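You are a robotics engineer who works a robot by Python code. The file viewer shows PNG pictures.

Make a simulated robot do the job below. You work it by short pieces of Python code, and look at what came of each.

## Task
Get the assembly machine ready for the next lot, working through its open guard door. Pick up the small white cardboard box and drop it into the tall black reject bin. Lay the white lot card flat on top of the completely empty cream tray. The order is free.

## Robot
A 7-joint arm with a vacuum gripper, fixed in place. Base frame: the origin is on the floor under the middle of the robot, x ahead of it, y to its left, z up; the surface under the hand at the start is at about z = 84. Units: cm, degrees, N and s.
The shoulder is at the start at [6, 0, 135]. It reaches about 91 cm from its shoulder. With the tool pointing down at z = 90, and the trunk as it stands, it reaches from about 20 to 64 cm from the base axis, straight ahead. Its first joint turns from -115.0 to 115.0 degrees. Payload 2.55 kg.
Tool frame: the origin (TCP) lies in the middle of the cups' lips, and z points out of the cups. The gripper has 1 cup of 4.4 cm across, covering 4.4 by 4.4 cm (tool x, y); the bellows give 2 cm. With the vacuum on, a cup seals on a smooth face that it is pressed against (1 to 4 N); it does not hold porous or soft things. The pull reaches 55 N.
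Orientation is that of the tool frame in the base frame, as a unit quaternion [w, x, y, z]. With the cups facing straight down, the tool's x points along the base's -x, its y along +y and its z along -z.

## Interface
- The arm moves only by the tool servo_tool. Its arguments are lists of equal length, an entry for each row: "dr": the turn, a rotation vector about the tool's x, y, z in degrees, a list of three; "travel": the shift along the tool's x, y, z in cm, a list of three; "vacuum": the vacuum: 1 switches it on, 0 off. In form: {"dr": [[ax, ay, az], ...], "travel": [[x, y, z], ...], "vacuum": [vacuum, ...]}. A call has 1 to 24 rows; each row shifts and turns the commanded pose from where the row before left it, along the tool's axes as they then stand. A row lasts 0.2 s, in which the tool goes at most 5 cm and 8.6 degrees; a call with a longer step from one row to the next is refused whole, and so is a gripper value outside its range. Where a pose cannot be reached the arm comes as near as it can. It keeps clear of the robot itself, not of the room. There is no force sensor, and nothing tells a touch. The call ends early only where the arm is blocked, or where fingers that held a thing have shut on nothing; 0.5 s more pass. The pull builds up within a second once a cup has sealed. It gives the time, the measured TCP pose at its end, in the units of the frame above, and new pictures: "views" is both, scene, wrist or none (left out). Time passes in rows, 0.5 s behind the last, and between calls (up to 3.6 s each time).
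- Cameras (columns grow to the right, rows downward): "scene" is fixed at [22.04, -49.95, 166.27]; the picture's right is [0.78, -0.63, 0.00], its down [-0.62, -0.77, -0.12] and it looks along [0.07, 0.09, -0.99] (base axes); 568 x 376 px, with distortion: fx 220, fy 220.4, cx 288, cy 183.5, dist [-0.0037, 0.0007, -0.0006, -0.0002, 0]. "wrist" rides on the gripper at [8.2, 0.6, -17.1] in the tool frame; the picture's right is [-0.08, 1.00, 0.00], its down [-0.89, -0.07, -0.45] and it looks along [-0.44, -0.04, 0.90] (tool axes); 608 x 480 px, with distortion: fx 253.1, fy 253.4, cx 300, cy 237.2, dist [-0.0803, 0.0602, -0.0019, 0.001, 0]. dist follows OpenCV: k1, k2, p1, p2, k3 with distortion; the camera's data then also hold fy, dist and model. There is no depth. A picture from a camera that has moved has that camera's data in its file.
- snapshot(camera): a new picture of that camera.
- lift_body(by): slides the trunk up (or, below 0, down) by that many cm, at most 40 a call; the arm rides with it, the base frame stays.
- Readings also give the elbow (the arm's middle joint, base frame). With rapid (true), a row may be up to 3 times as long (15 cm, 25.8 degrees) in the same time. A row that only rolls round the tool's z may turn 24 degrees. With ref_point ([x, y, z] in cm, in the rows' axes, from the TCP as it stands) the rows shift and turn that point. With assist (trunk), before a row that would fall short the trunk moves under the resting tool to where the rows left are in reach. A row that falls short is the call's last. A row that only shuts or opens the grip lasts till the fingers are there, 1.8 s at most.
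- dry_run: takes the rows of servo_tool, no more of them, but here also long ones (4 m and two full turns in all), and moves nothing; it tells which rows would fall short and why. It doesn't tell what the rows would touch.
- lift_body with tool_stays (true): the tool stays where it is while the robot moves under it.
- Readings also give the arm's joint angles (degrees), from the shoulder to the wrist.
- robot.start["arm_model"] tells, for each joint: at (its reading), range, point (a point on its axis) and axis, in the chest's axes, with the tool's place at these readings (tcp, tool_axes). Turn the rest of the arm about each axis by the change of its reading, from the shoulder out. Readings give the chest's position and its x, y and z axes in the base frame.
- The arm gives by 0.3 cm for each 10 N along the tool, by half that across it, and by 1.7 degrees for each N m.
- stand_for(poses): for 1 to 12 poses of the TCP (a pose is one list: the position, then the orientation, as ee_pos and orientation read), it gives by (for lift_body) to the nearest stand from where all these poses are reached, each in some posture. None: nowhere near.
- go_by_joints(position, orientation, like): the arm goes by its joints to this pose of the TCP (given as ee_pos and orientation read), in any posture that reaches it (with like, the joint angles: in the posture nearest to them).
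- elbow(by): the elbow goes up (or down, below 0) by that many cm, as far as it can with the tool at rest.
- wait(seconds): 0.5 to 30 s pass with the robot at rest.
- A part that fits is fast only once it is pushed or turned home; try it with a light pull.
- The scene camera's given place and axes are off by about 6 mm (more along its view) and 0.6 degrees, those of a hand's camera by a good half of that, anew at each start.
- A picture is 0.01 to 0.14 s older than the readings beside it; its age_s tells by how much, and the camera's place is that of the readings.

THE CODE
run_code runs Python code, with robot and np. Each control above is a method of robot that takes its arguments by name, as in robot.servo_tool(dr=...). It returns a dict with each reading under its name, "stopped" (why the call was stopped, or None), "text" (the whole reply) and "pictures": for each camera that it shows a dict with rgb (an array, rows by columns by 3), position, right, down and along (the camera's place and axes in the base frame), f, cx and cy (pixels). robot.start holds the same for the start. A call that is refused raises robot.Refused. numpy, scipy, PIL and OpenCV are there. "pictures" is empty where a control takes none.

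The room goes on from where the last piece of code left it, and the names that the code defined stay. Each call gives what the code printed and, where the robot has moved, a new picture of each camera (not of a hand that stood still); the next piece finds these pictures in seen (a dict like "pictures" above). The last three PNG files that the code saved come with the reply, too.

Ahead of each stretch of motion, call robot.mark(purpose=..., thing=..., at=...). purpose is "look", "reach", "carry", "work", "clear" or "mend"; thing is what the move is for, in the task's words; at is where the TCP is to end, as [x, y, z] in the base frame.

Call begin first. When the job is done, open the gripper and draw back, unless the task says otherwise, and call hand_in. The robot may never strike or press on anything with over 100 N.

Request:
begin()

```text
The code runs in /workdir/runs/start0.
time_s: 0.0
ee_pos: [34.99, -21.11, 122.93]
orientation: [0.0, -0.001, 1.0, -0.001]
joint angles: [36.2, 10.0, -4.0, 119.1, 0.0, 54.9, -36.2]
elbow: [12.4, -4.66, 165.56]
trunk travel left (down, up): [-90.2, 8.8]
chest position: [-0.03, 0.04, 134.98]
chest axes: [[1.0, 0.0004, -0.0002], [-0.0004, 1.0, -0.0004], [0.0002, 0.0004, 1.0]]
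at 0 s; pictures: scene, wrist
```

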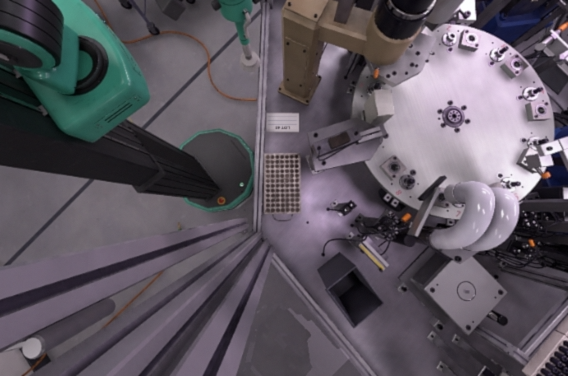

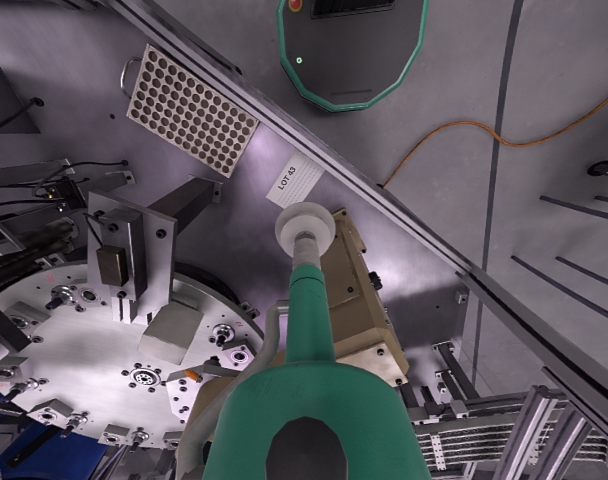

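```python
from PIL import Image
import cv2
s=robot.start
print(s.keys())
print(s['text'])
print(s['arm_model'])
for k,p in s['pictures'].items():
    print(k,{a:b for a,b in p.items() if a!='rgb'})
def up(p,name,box=None,z=3):
    im=Image.fromarray(p['rgb'])
    if box: im=im.crop(box)
    im=im.resize((int(im.width*z),int(im.height*z)),Image.LANCZOS); im.save(name)
up(s['pictures']['scene'],'a.png',z=3)
up(s['pictures']['wrist'],'b.png',z=3)
```

```text
dict_keys(['stopped', 'text', 'time_s', 'ee_pos', 'orientation', 'joint angles', 'elbow', 'trunk travel left (down, up)', 'chest position', 'chest axes', 'pictures', 'arm_model'])
time_s: 0.0
ee_pos: [34.99, -21.11, 122.93]
orientation: [0.0, -0.001, 1.0, -0.001]
joint angles: [36.2, 10.0, -4.0, 119.1, 0.0, 54.9, -36.2]
elbow: [12.4, -4.66, 165.56]
trunk travel left (down, up): [-90.2, 8.8]
chest position: [-0.03, 0.04, 134.98]
chest axes: [[1.0, 0.0004, -0.0002], [-0.0004, 1.0, -0.0004], [0.0002, 0.0004, 1.0]]
{'at': [36.17, 10.0, -3.97, 119.06, -0.01, 54.91, -36.19], 'range': [[-112.0, 112.0], [-18.0, 155.0], [-26.0, 95.0], [2.0, 147.0], [-164.0, 164.0], [-115.0, 55.0], [-172.0, 172.0]], 'point': [[5.97, -0.05, -9.98], [5.97, -0.05, 0.02], [8.17, -1.66, 15.47], [12.36, -4.74, 30.7], [20.71, -10.84, 27.8], [34.91, -21.22, 15.44], [34.92, -21.22, 8.44]], 'axis': [[0.0002, 0.0004, -1.0], [0.5902, 0.8072, 0.0004], [0.5902, 0.8072, 0.0004], [0.5902, 0.8072, 0.0004], [0.6606, -0.4827, -0.5749], [0.5902, 0.8073, 0.0003], [0.0002, 0.0003, -1.0]], 'slides': [False, False, False, False, False, False, False], 'tcp': [34.92, -21.21, -11.86], 'tool_axes': [[-1.0, -0.0003, -0.0002], [-0.0003, 1.0, 0.0003], [0.0002, 0.0003, -1.0]]}
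scene {'position': array([ 22.04, -49.95, 166.27]), 'right': array([ 0.7797, -0.6261,  0.    ]), 'down': array([-0.6217, -0.7743, -0.1178]), 'along': array([ 0.0738,  0.0919, -0.993 ]), 'f': 220.0, 'cx': 288.0, 'cy': 183.5, 'fy': 220.4, 'dist': array([-0.0037,  0.0007, -0.0006, -0.0002,  0.    ]), 'model': 'radial', 'age_s': 0.065}
wrist {'position': array([ 26.75, -20.38, 140.21]), 'right': array([ 0.0786,  0.9969, -0.001 ]), 'down': array([ 0.8924, -0.0699,  0.4459]), 'along': array([ 0.4444, -0.0359, -0.8951]), 'f': 253.1, 'cx': 300.0, 'cy': 237.2, 'fy': 253.4, 'dist': array([-0.0803,  0.0602, -0.0019,  0.001 ,  0.    ]), 'model': 'radial', 'age_s': 0.014}
at 0 s; pictures: a.png, b.png
```

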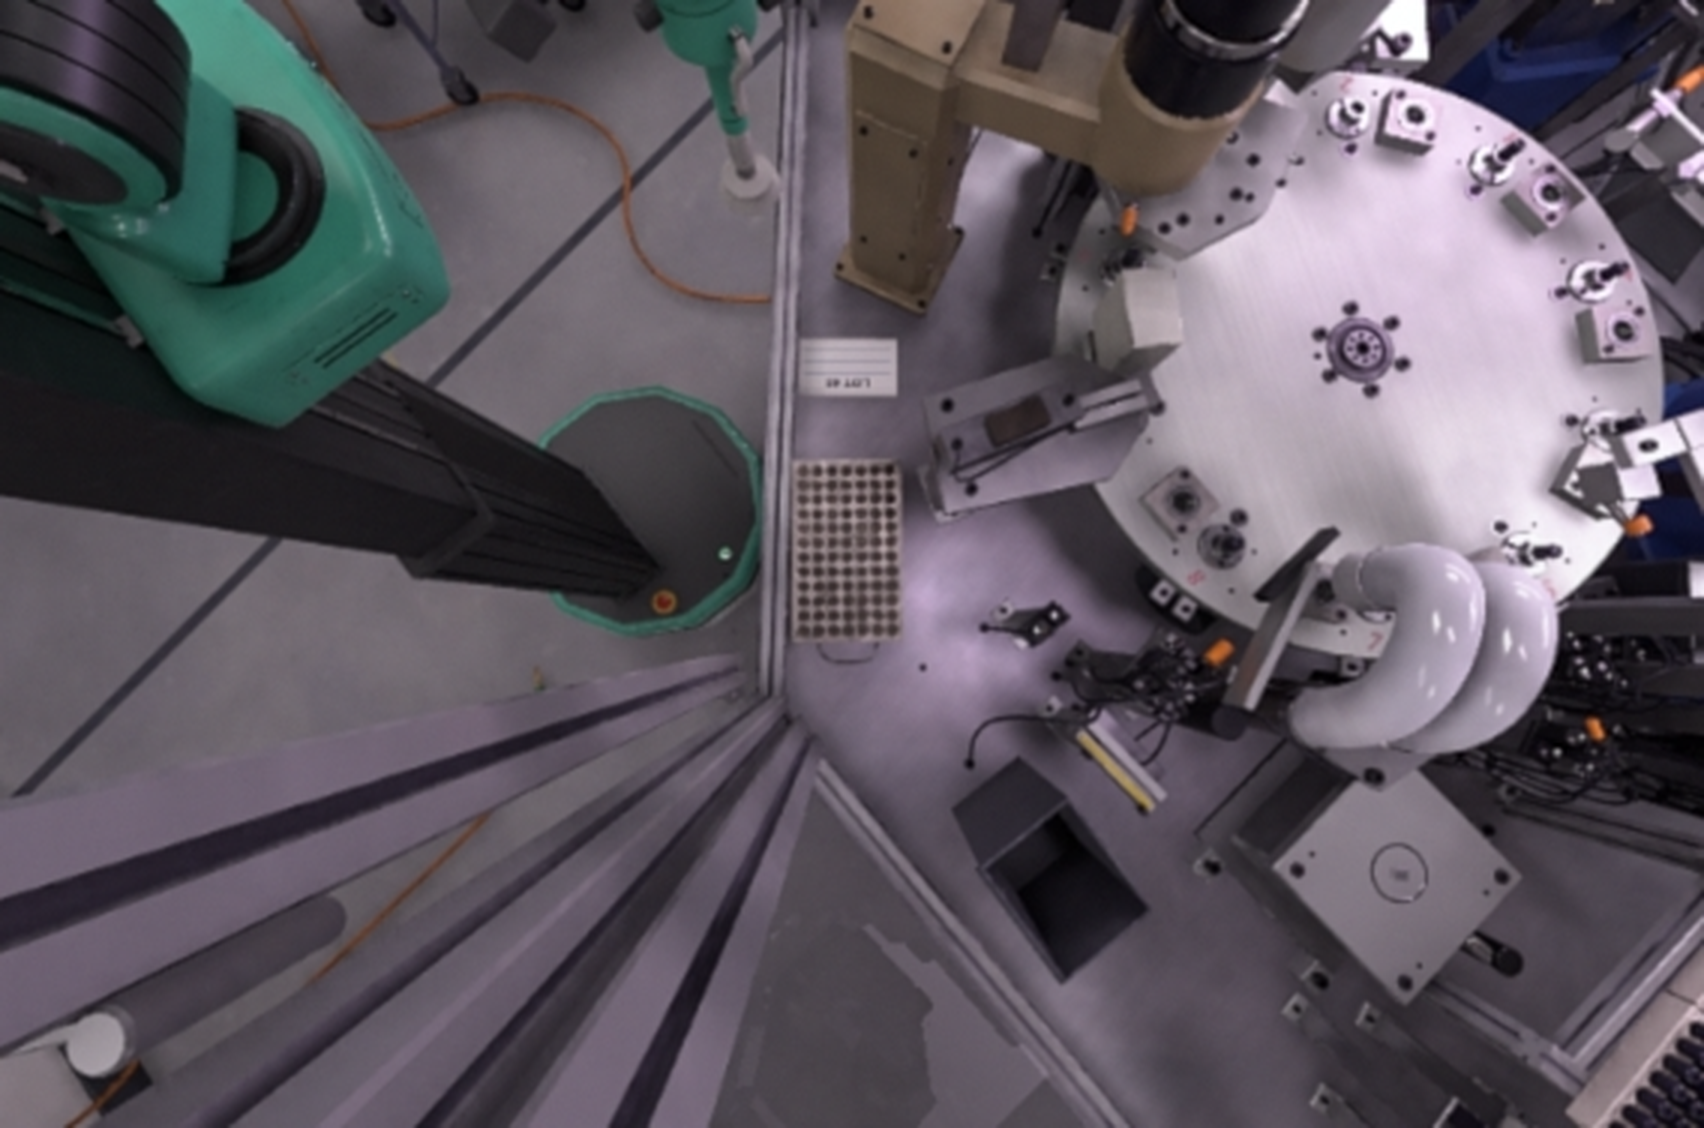

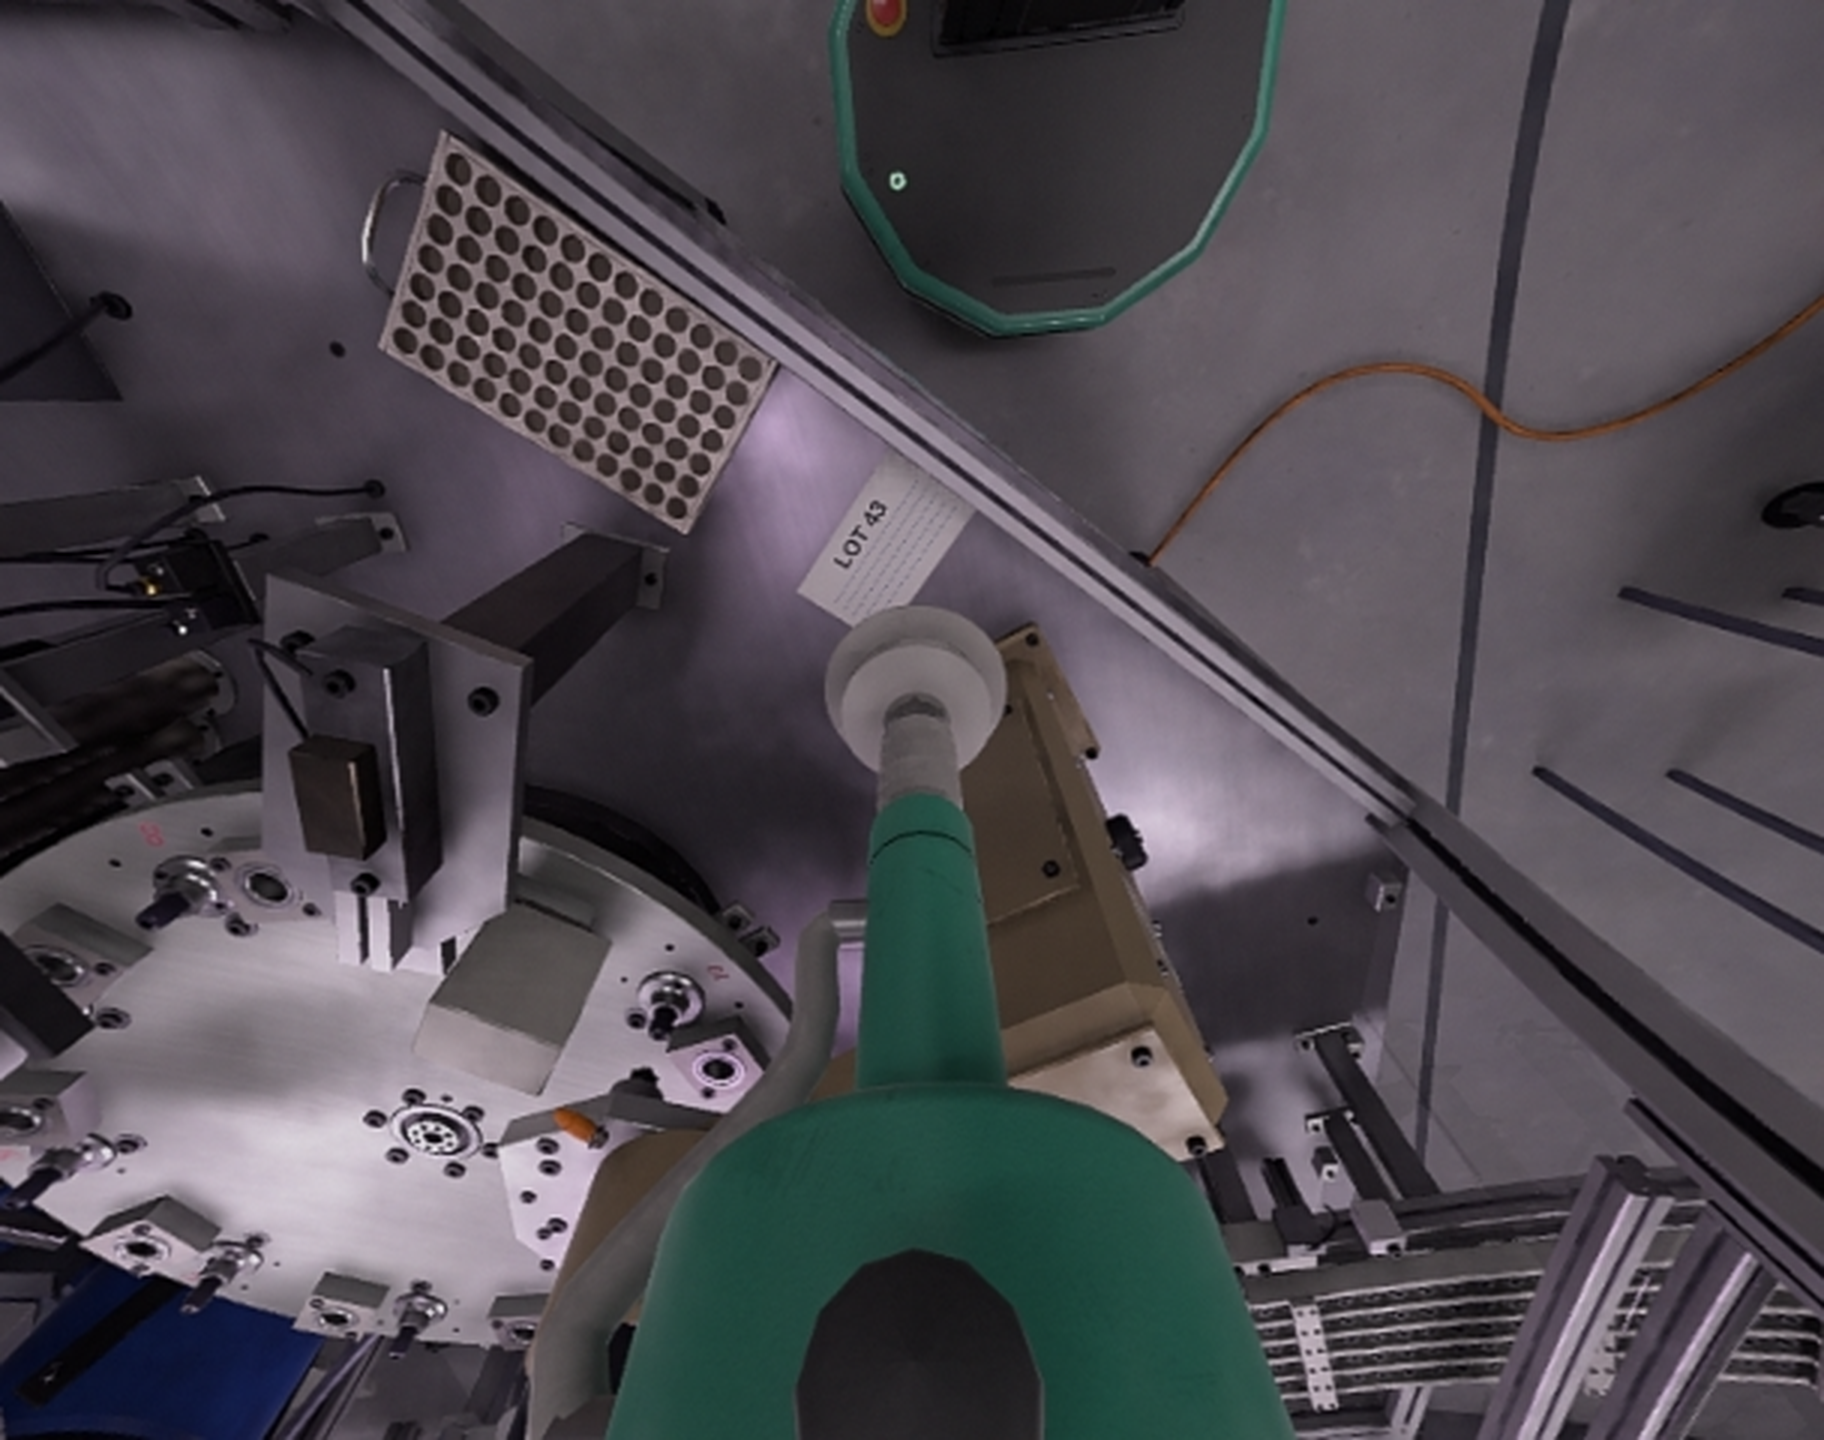

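```python
S0=s['pictures']['scene'];W0=s['pictures']['wrist']
from PIL import ImageDraw
def K(p): return np.array([[p['f'],0,p['cx']],[0,p.get('fy',p['f']),p['cy']],[0,0,1.]])
def Rc(p): return np.array([p['right'],p['down'],p['along']],float).T
def ray(p,uv):
    n=cv2.undistortPoints(np.array([[uv]],float),K(p),np.array(p['dist'],float))[0,0]
    d=Rc(p)@np.array([n[0],n[1],1]); return np.array(p['position'],float),d/np.linalg.norm(d)
def onz(p,uv,z):
    o,d=ray(p,uv); return o+d*(z-o[2])/d[2]
def proj(p,X):
    X=np.atleast_2d(np.array(X,float)); c=(X-p['position'])@Rc(p)
    uv,_=cv2.projectPoints(c,np.zeros(3),np.zeros(3),K(p),np.array(p['dist'],float)); return uv[:,0]
def tri(*obs):
    A=np.zeros((3,3));b=np.zeros(3);rs=[ray(p,uv) for p,uv in obs]
    for o,d in rs:
        M=np.eye(3)-np.outer(d,d);A+=M;b+=M@o
    X=np.linalg.solve(A,b)
    return X.round(2),[round(float(np.linalg.norm(np.cross(X-o,d))),2) for o,d in rs]
def zoom(p,name,box,z=10,gam=1.0,step=10,pts=None):
    a=p['rgb'].astype(float)/255
    a=(np.clip(a**gam,0,1)*255).astype(np.uint8)
    im=Image.fromarray(a).crop(box)
    im=im.resize((im.width*z,im.height*z),Image.BICUBIC)
    d=ImageDraw.Draw(im)
    for u in range((box[0]//step+1)*step,box[2],step):
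        x=(u-box[0]+.5)*z; d.line([x,0,x,8],fill='yellow'); d.text((x+2,8),str(u),fill='yellow')
        for v in range((box[1]//step+1)*step,box[3],step):
            y=(v-box[1]+.5)*z; d.ellipse([x-1,y-1,x+1,y+1],fill='yellow')
    for v in range((box[1]//step+1)*step,box[3],step):
        y=(v-box[1]+.5)*z; d.line([0,y,8,y],fill='yellow'); d.text((10,y-4),str(v),fill='yellow')
    if pts is not None:
        for u,v in pts:
            x=(u-box[0]+.5)*z;y=(v-box[1]+.5)*z; d.ellipse([x-3,y-3,x+3,y+3],outline='red')
    im.save(name)
zoom(S0,'a.png',(295,60,425,180),z=10,gam=.8)
zoom(W0,'b.png',(70,180,260,390),z=6,gam=.8)
zoom(S0,'c.png',(295,220,415,340),z=10,gam=.6)
```

```text
at 0 s; pictures: a.png, b.png, c.png
```

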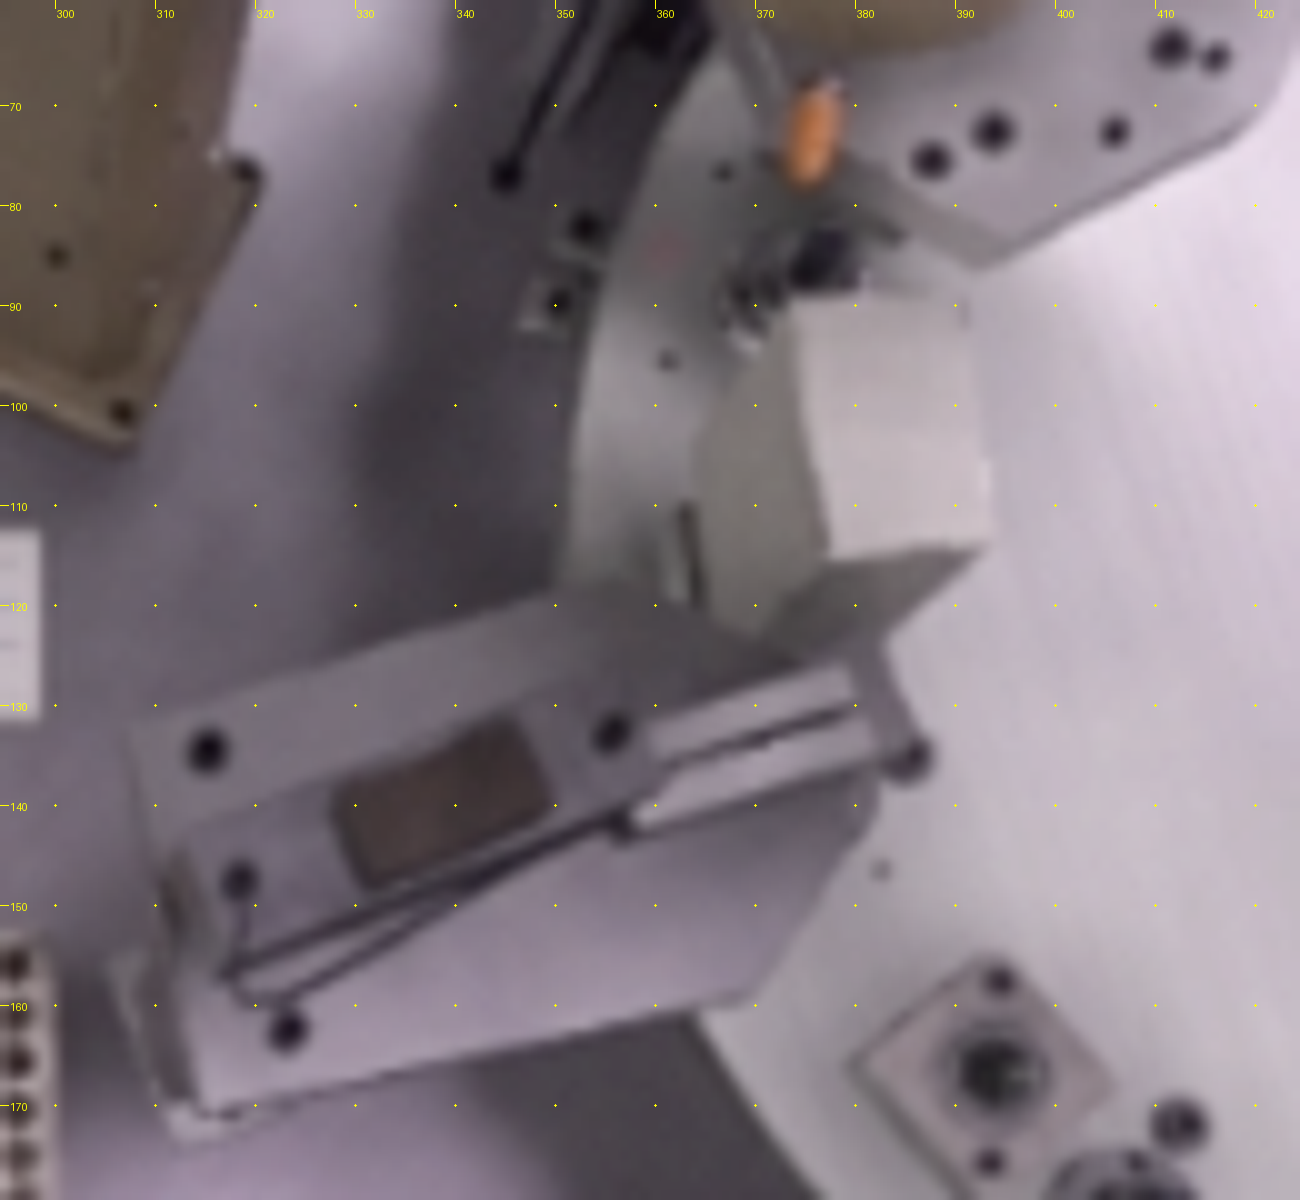

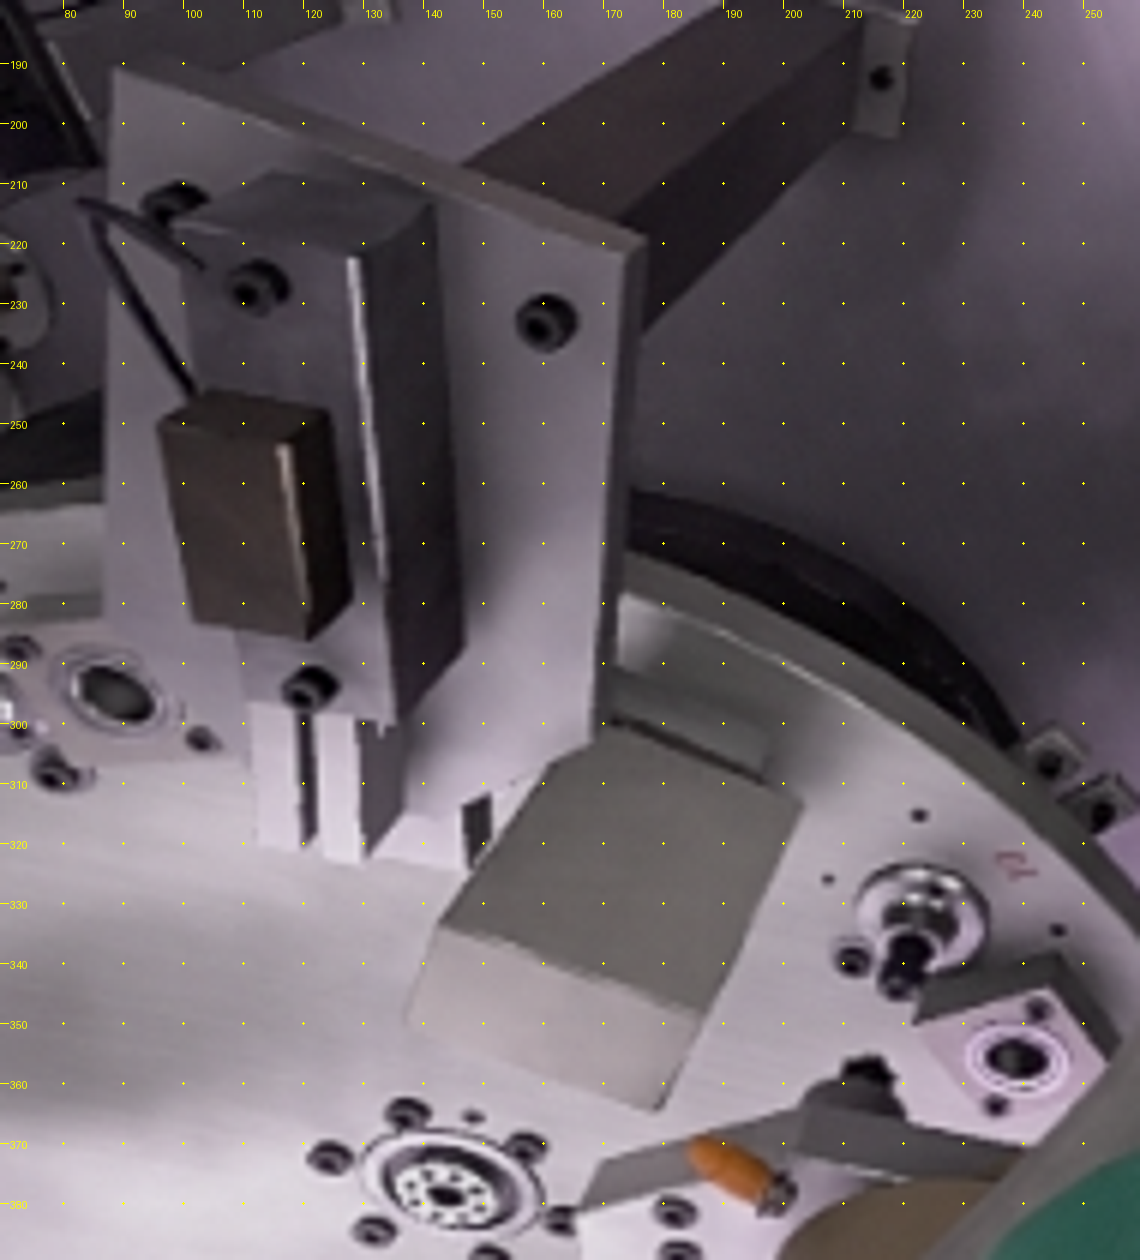

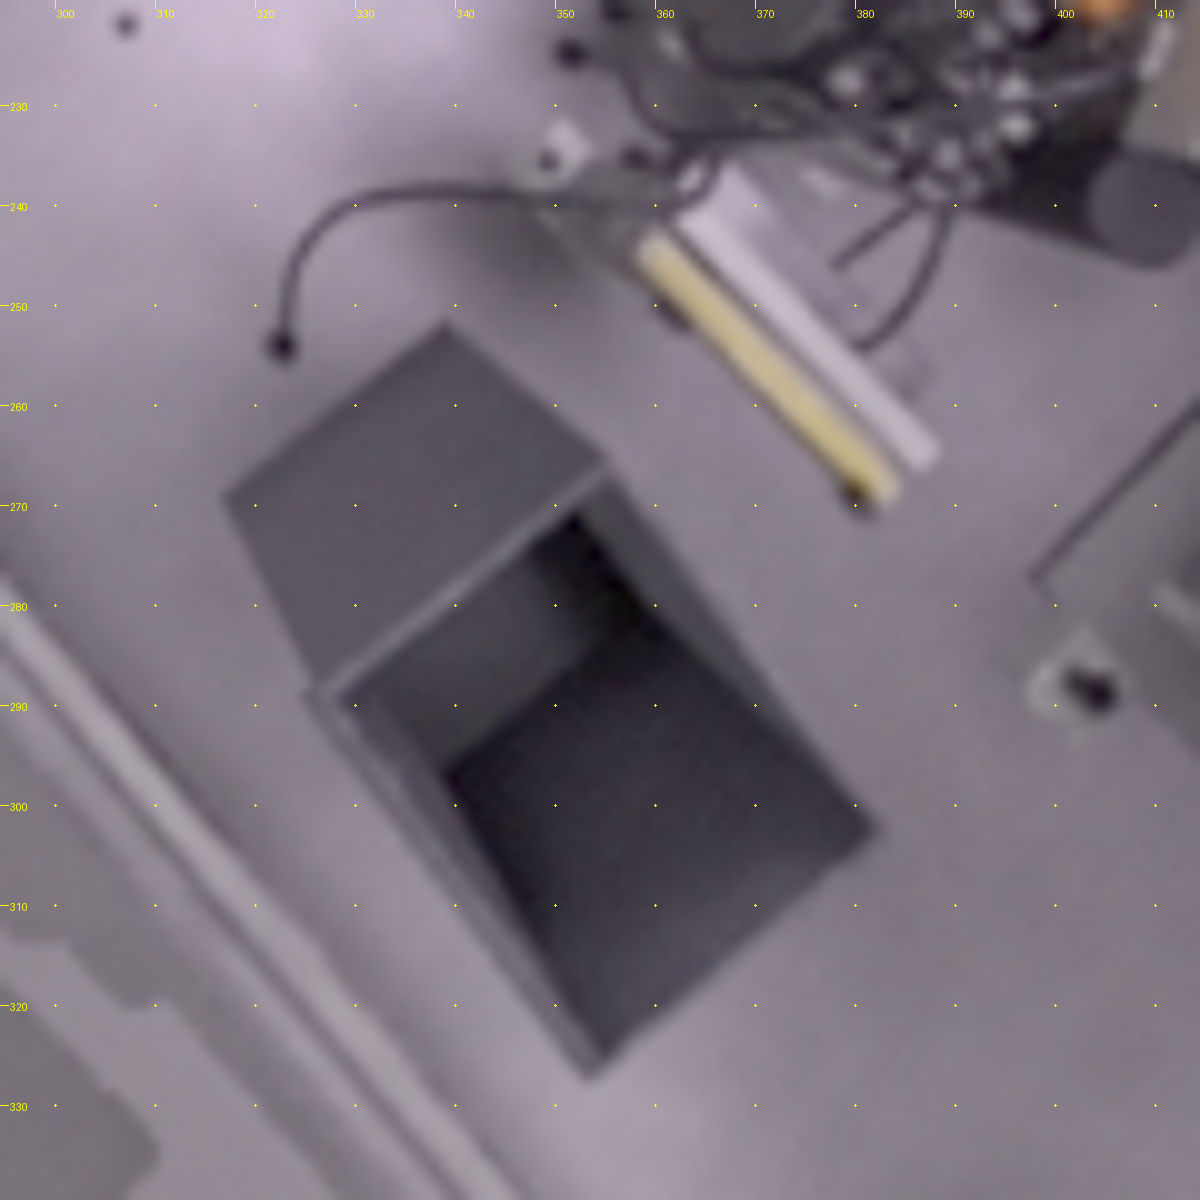

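```python
pairs={
'box near-left(top,-y)':((377.5,115.5),(142.8,333)),
'box near +y':((373.3,89.3),(186.5,349)),
'box far +y':((391,88),(179,364.5)),
'box far -y':((394,114),(137,350)),
'box bottom +y':((363.5,103),(203.3,313)),
'dial centre':((453.5,115.3),(143.8,378.5)),
'plate bolt1':((315.3,134.5),(159.5,234)),
'plate bolt2':((323.3,162.4),(97,214.5)),
'slide bolt':((318.5,147.5),(111,228.3)),
'slide bolt2':((355.8,132.8),(120.5,295)),
'brown corner':((346,131),(120.5,286)),
'brown corner2':((327.5,139),(116.5,253)),
'orange':((376,73),(190,374)),
'dialhole':((361.3,95.5),(222.7,315.3)),
'dialhole2':((366.7,76.7),(245.8,334.5)),
'tablehole':((307,222),(112,116)),
'cable hole':((322.7,254),(38,102)),
'bin corner':((339,251.5),(40.5,133)),
'tan foot bolt':((306.7,100.7),(337,212)),
}
for k,(a,b) in pairs.items(): print(k,tri((S0,a),(W0,b)))
zoom(S0,'a.png',(245,95,335,235),z=9,gam=.8)
zoom(W0,'b.png',(110,30,350,230),z=6,gam=.8)
zoom(S0,'c.png',(200,0,460,120),z=6,gam=.7)
```

```text
box near-left(top,-y) (array([ 53.77, -45.83, 114.08]), [0.07, 0.07])
box near +y (array([ 57.31, -40.09, 114.32]), [0.11, 0.11])
box far +y (array([ 61.17, -42.59, 114.06]), [0.14, 0.14])
box far -y (array([ 57.27, -48.1 , 114.06]), [0.05, 0.05])
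box bottom +y (array([ 57.4 , -40.05, 106.7 ]), [0.27, 0.27])
dial centre (array([ 76.  , -58.86, 105.74]), [0.08, 0.08])
plate bolt1 (array([ 39.29, -39.46, 111.64]), [0.19, 0.19])
plate bolt2 (array([ 36.1 , -46.33, 111.82]), [0.27, 0.27])
slide bolt (array([ 36.91, -42.98, 114.53]), [0.19, 0.19])
slide bolt2 (array([ 46.4 , -45.86, 114.49]), [0.14, 0.14])
brown corner (array([ 44.24, -44.17, 115.63]), [0.22, 0.22])
brown corner2 (array([ 39.65, -42.86, 115.44]), [0.18, 0.18])
orange (array([ 57.87, -38.19, 118.13]), [0.12, 0.12])
dialhole (array([ 59.64, -37.54, 104.9 ]), [0.14, 0.14])
dialhole2 (array([ 64.82, -34.07, 104.95]), [0.09, 0.09])
tablehole (array([ 24.42, -57.66,  85.84]), [0.21, 0.21])
cable hole (array([ 21.67, -69.75,  86.1 ]), [0.2, 0.2])
bin corner (array([ 26.73, -72.79,  85.85]), [0.21, 0.21])
tan foot bolt (array([66.34, -8.6 , 46.34]), [2.72, 2.72])
at 0 s; pictures: a.png, b.png, c.png
```

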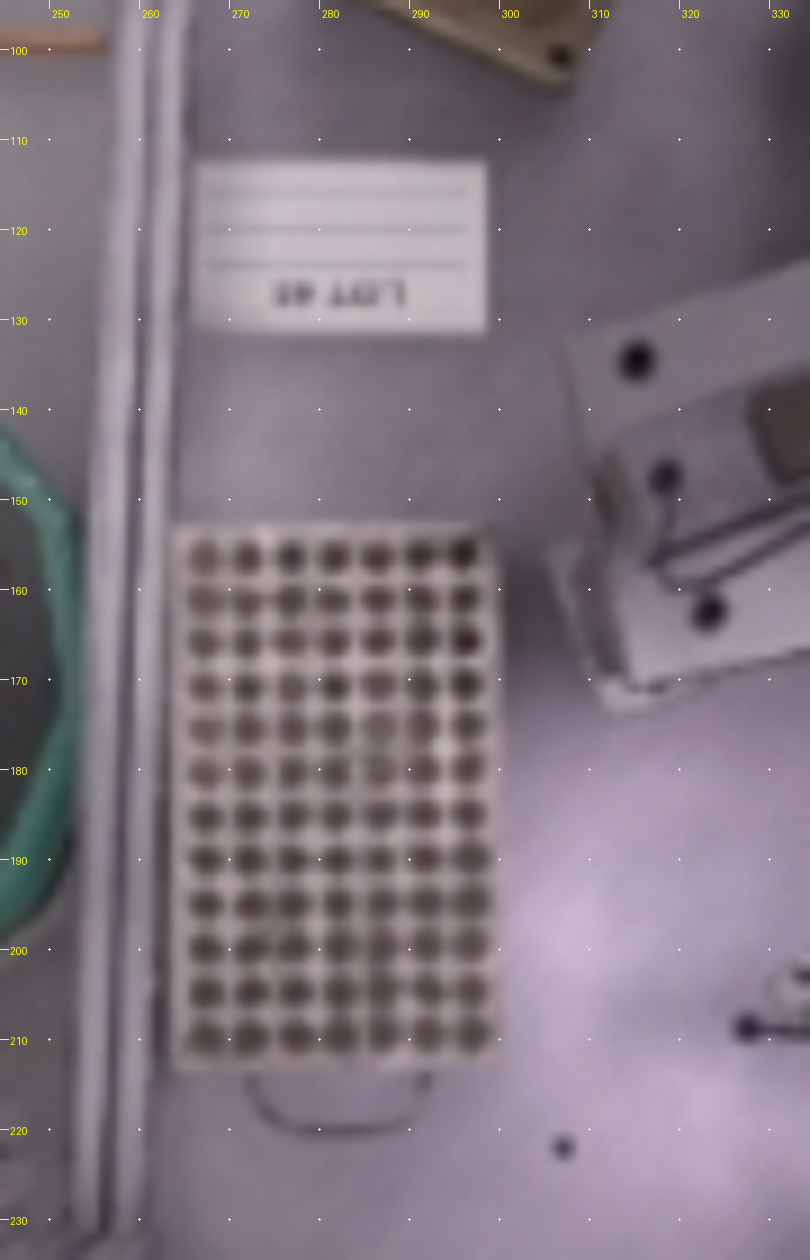

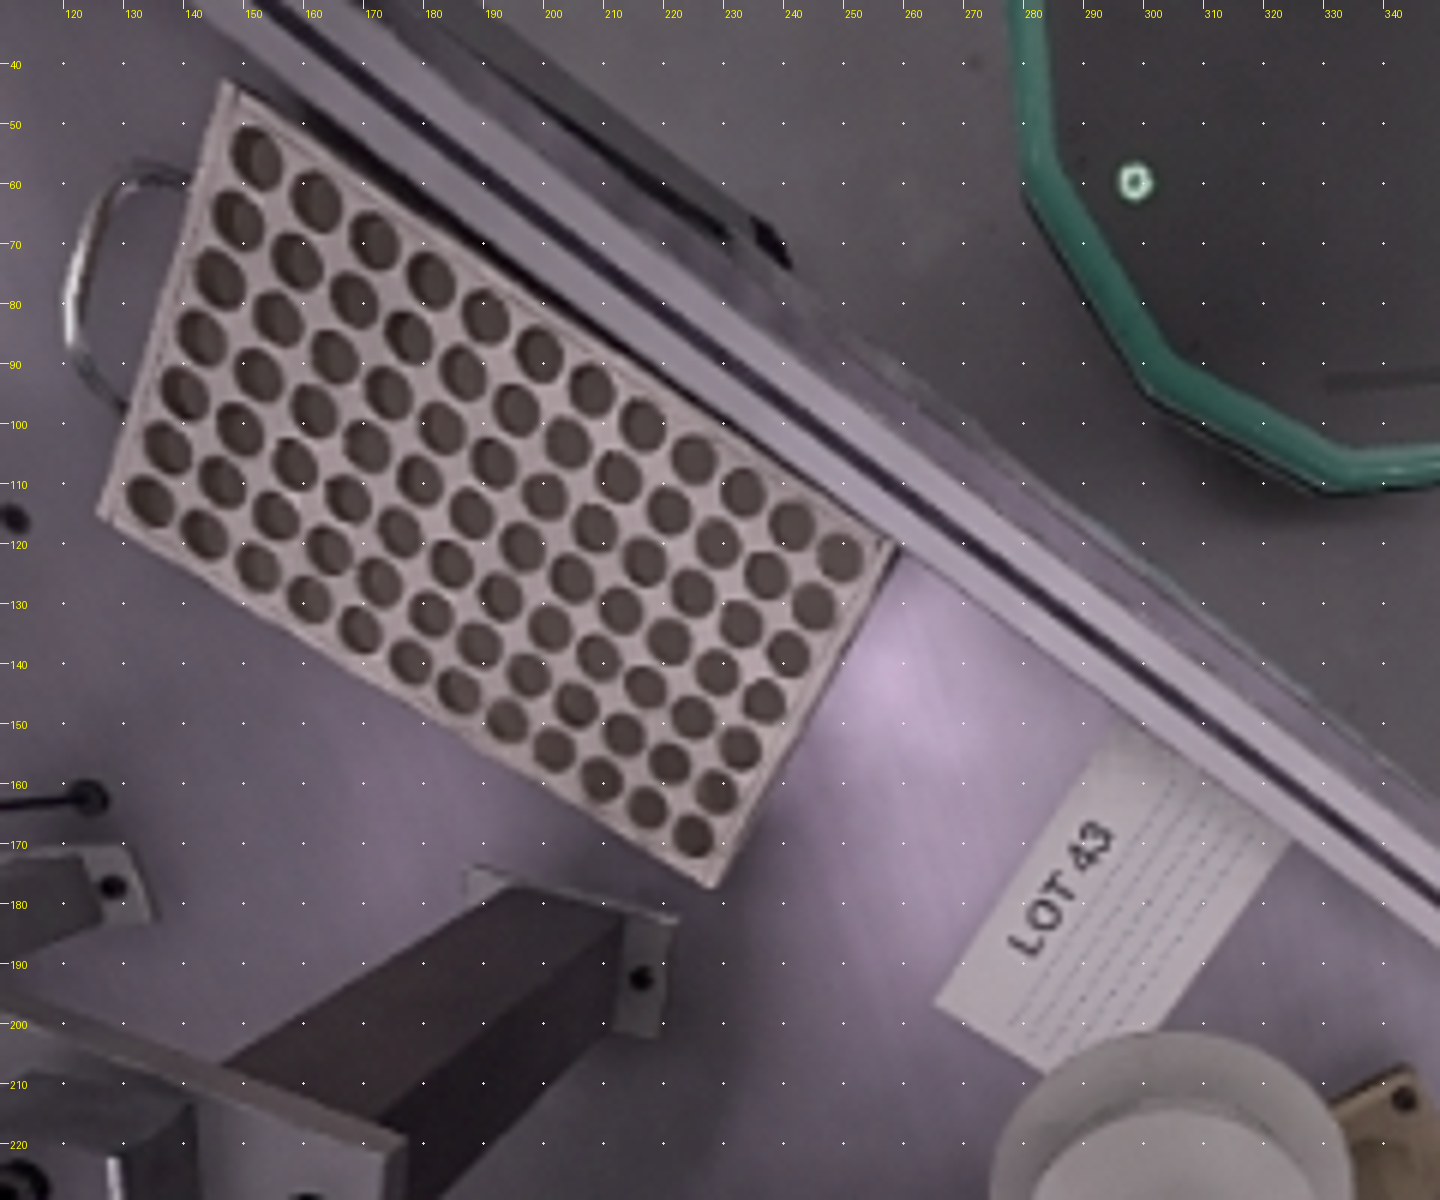

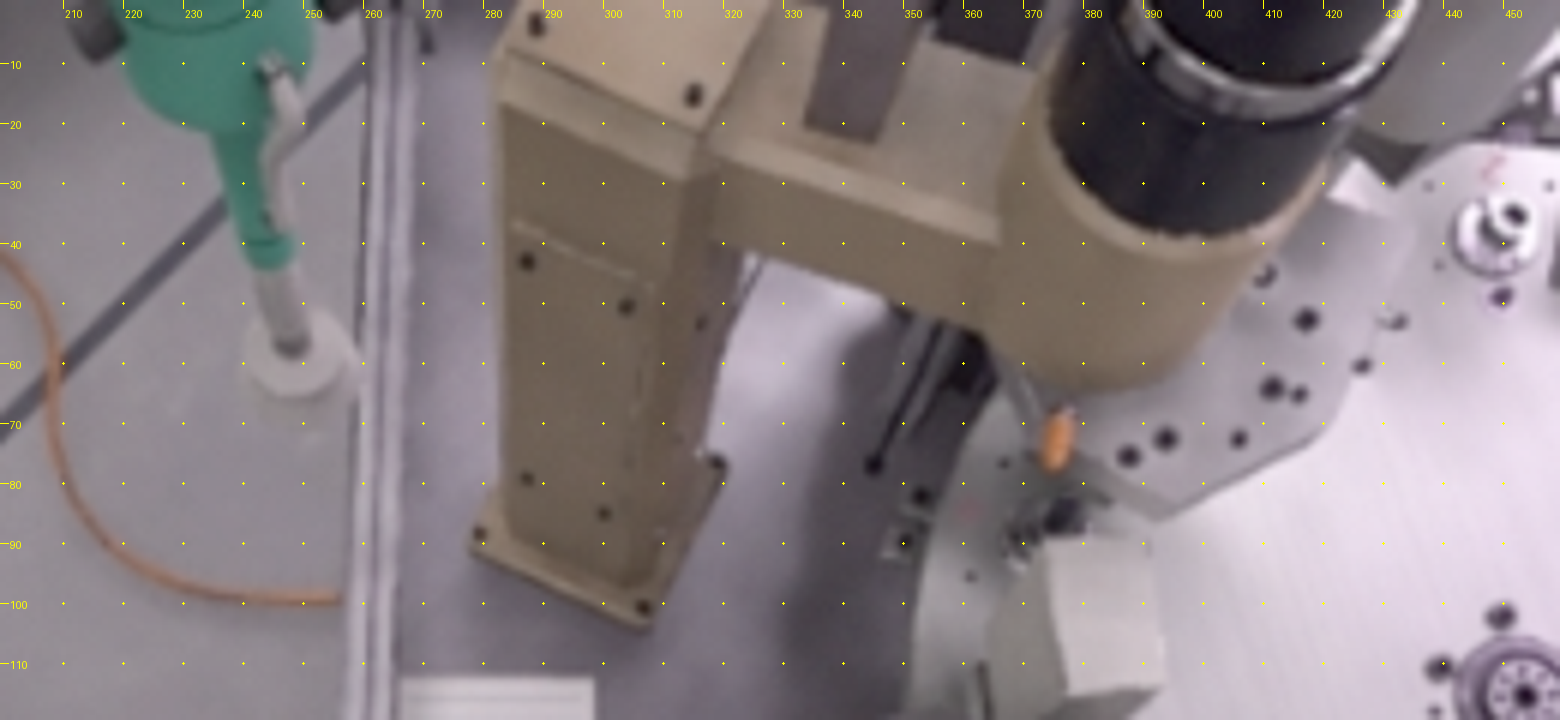

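```python
pairs2={
'card c1':((298.6,131.5),(265,196.3)),
'tray c1':((299.7,152.3),(228,177.7)),
'tray c2':((300.3,213.3),(125.3,115)),
'tray c3':((263.7,213.6),(147,42.7)),
'tray c4':((263.8,153),(258.5,119.5)),
'hole a':((296,156),(225,168.8)),
'hole b':((297,209.7),(134.5,113)),
'hole c':((267.3,210),(152.3,56)),
'hole d':((267.3,156.5),(249.4,122.3)),
'tan foot bolt':((279.3,88.3),(343.3,212.5)),
'tan top bolt':((288.7,3.5),(399,381)),
'tan top bolt b':((288.7,3.5),(380.3,351.7)),
'tan side bolt':((287.3,43),(350,289.3)),
'tan side bolt2':((287.3,79),(336,236)),
'cup':((249,59),(305,229)),
}
for k,(a,b) in pairs2.items(): print(k,tri((S0,a),(W0,b)))
print(proj(S0,s['ee_pos']),proj(W0,s['ee_pos']))
for z in (84,86):
  print(z,[onz(S0,uv,z).round(1) for uv in [(266,112.3),(298.6,112.3),(298.6,131.5),(265.5,131.3)]])
  print('bin foot',[onz(S0,uv,z).round(1) for uv in [(339,251.5),(316.5,269)]])
for z in (100,104,108,112,116):
  print(z,[onz(S0,uv,z).round(1) for uv in [(355,265),(325,289),(353.3,327.5),(382.7,302.3)]])
zoom(W0,'a.png',(0,0,160,200),z=6,gam=.55)
zoom(W0,'b.png',(150,280,460,480),z=5,gam=.7)
zoom(S0,'c.png',(0,150,400,376),z=4,gam=.7,step=20)
```

```text
card c1 (array([ 43.33, -29.57,  85.63]), [0.26, 0.26])
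tray c1 (array([ 38.09, -36.43,  87.75]), [0.29, 0.29])
tray c2 (array([ 24.47, -53.64,  87.93]), [0.16, 0.16])
tray c3 (array([ 14.27, -45.6 ,  87.78]), [0.21, 0.21])
tray c4 (array([ 27.62, -28.43,  87.99]), [0.36, 0.36])
hole a (array([ 36.17, -36.67,  87.84]), [0.27, 0.27])
hole b (array([ 24.31, -51.93,  87.67]), [0.21, 0.21])
hole c (array([ 16.04, -45.4 ,  87.75]), [0.21, 0.21])
hole d (array([ 27.89, -30.24,  87.89]), [0.29, 0.29])
tan foot bolt (array([ 47.8 , -12.37,  87.59]), [0.25, 0.25])
tan top bolt (array([ 51.02, -13.47, 123.43]), [1.57, 1.57])
tan top bolt b (array([ 51.8 , -13.16, 120.63]), [0.01, 0.01])
tan side bolt (array([ 49.77, -15.08, 111.67]), [0.09, 0.09])
tan side bolt2 (array([ 49.71, -14.96,  94.95]), [0.18, 0.18])
cup (array([ 34.87, -20.56, 123.47]), [0.41, 0.41])
[[250.45778981  64.06744662]] [[299.17035487 233.22124319]]
84 [array([ 39. , -15.1,  84. ]), array([ 48.9, -23.1,  84. ]), array([ 44. , -29.1,  84. ]), array([ 34.1, -21. ,  84. ])]
bin foot [array([ 27.1, -73.3,  84. ]), array([ 16.8, -72.9,  84. ])]
86 [array([ 38.6, -15.9,  86. ]), array([ 48.3, -23.7,  86. ]), array([ 43.5, -29.6,  86. ]), array([ 33.8, -21.7,  86. ])]
bin foot [array([ 26.9, -72.8,  86. ]), array([ 16.9, -72.4,  86. ])]
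100 [array([ 27.2, -74.6, 100. ]), array([ 16.2, -74.3, 100. ]), array([ 15.8, -87.2, 100. ]), array([ 26.7, -87.4, 100. ])]
104 [array([ 26.9, -73.1, 104. ]), array([ 16.5, -72.8, 104. ]), array([ 16.1, -85. , 104. ]), array([ 26.4, -85.1, 104. ])]
108 [array([ 26.6, -71.6, 108. ]), array([ 16.9, -71.3, 108. ]), array([ 16.5, -82.7, 108. ]), array([ 26.1, -82.9, 108. ])]
112 [array([ 26.3, -70.2, 112. ]), array([ 17.2, -69.9, 112. ]), array([ 16.9, -80.5, 112. ]), array([ 25.9, -80.6, 112. ])]
116 [array([ 26. , -68.7, 116. ]), array([ 17.6, -68.4, 116. ]), array([ 17.3, -78.2, 116. ]), array([ 25.6, -78.3, 116. ])]
at 0 s; pictures: a.png, b.png, c.png
```

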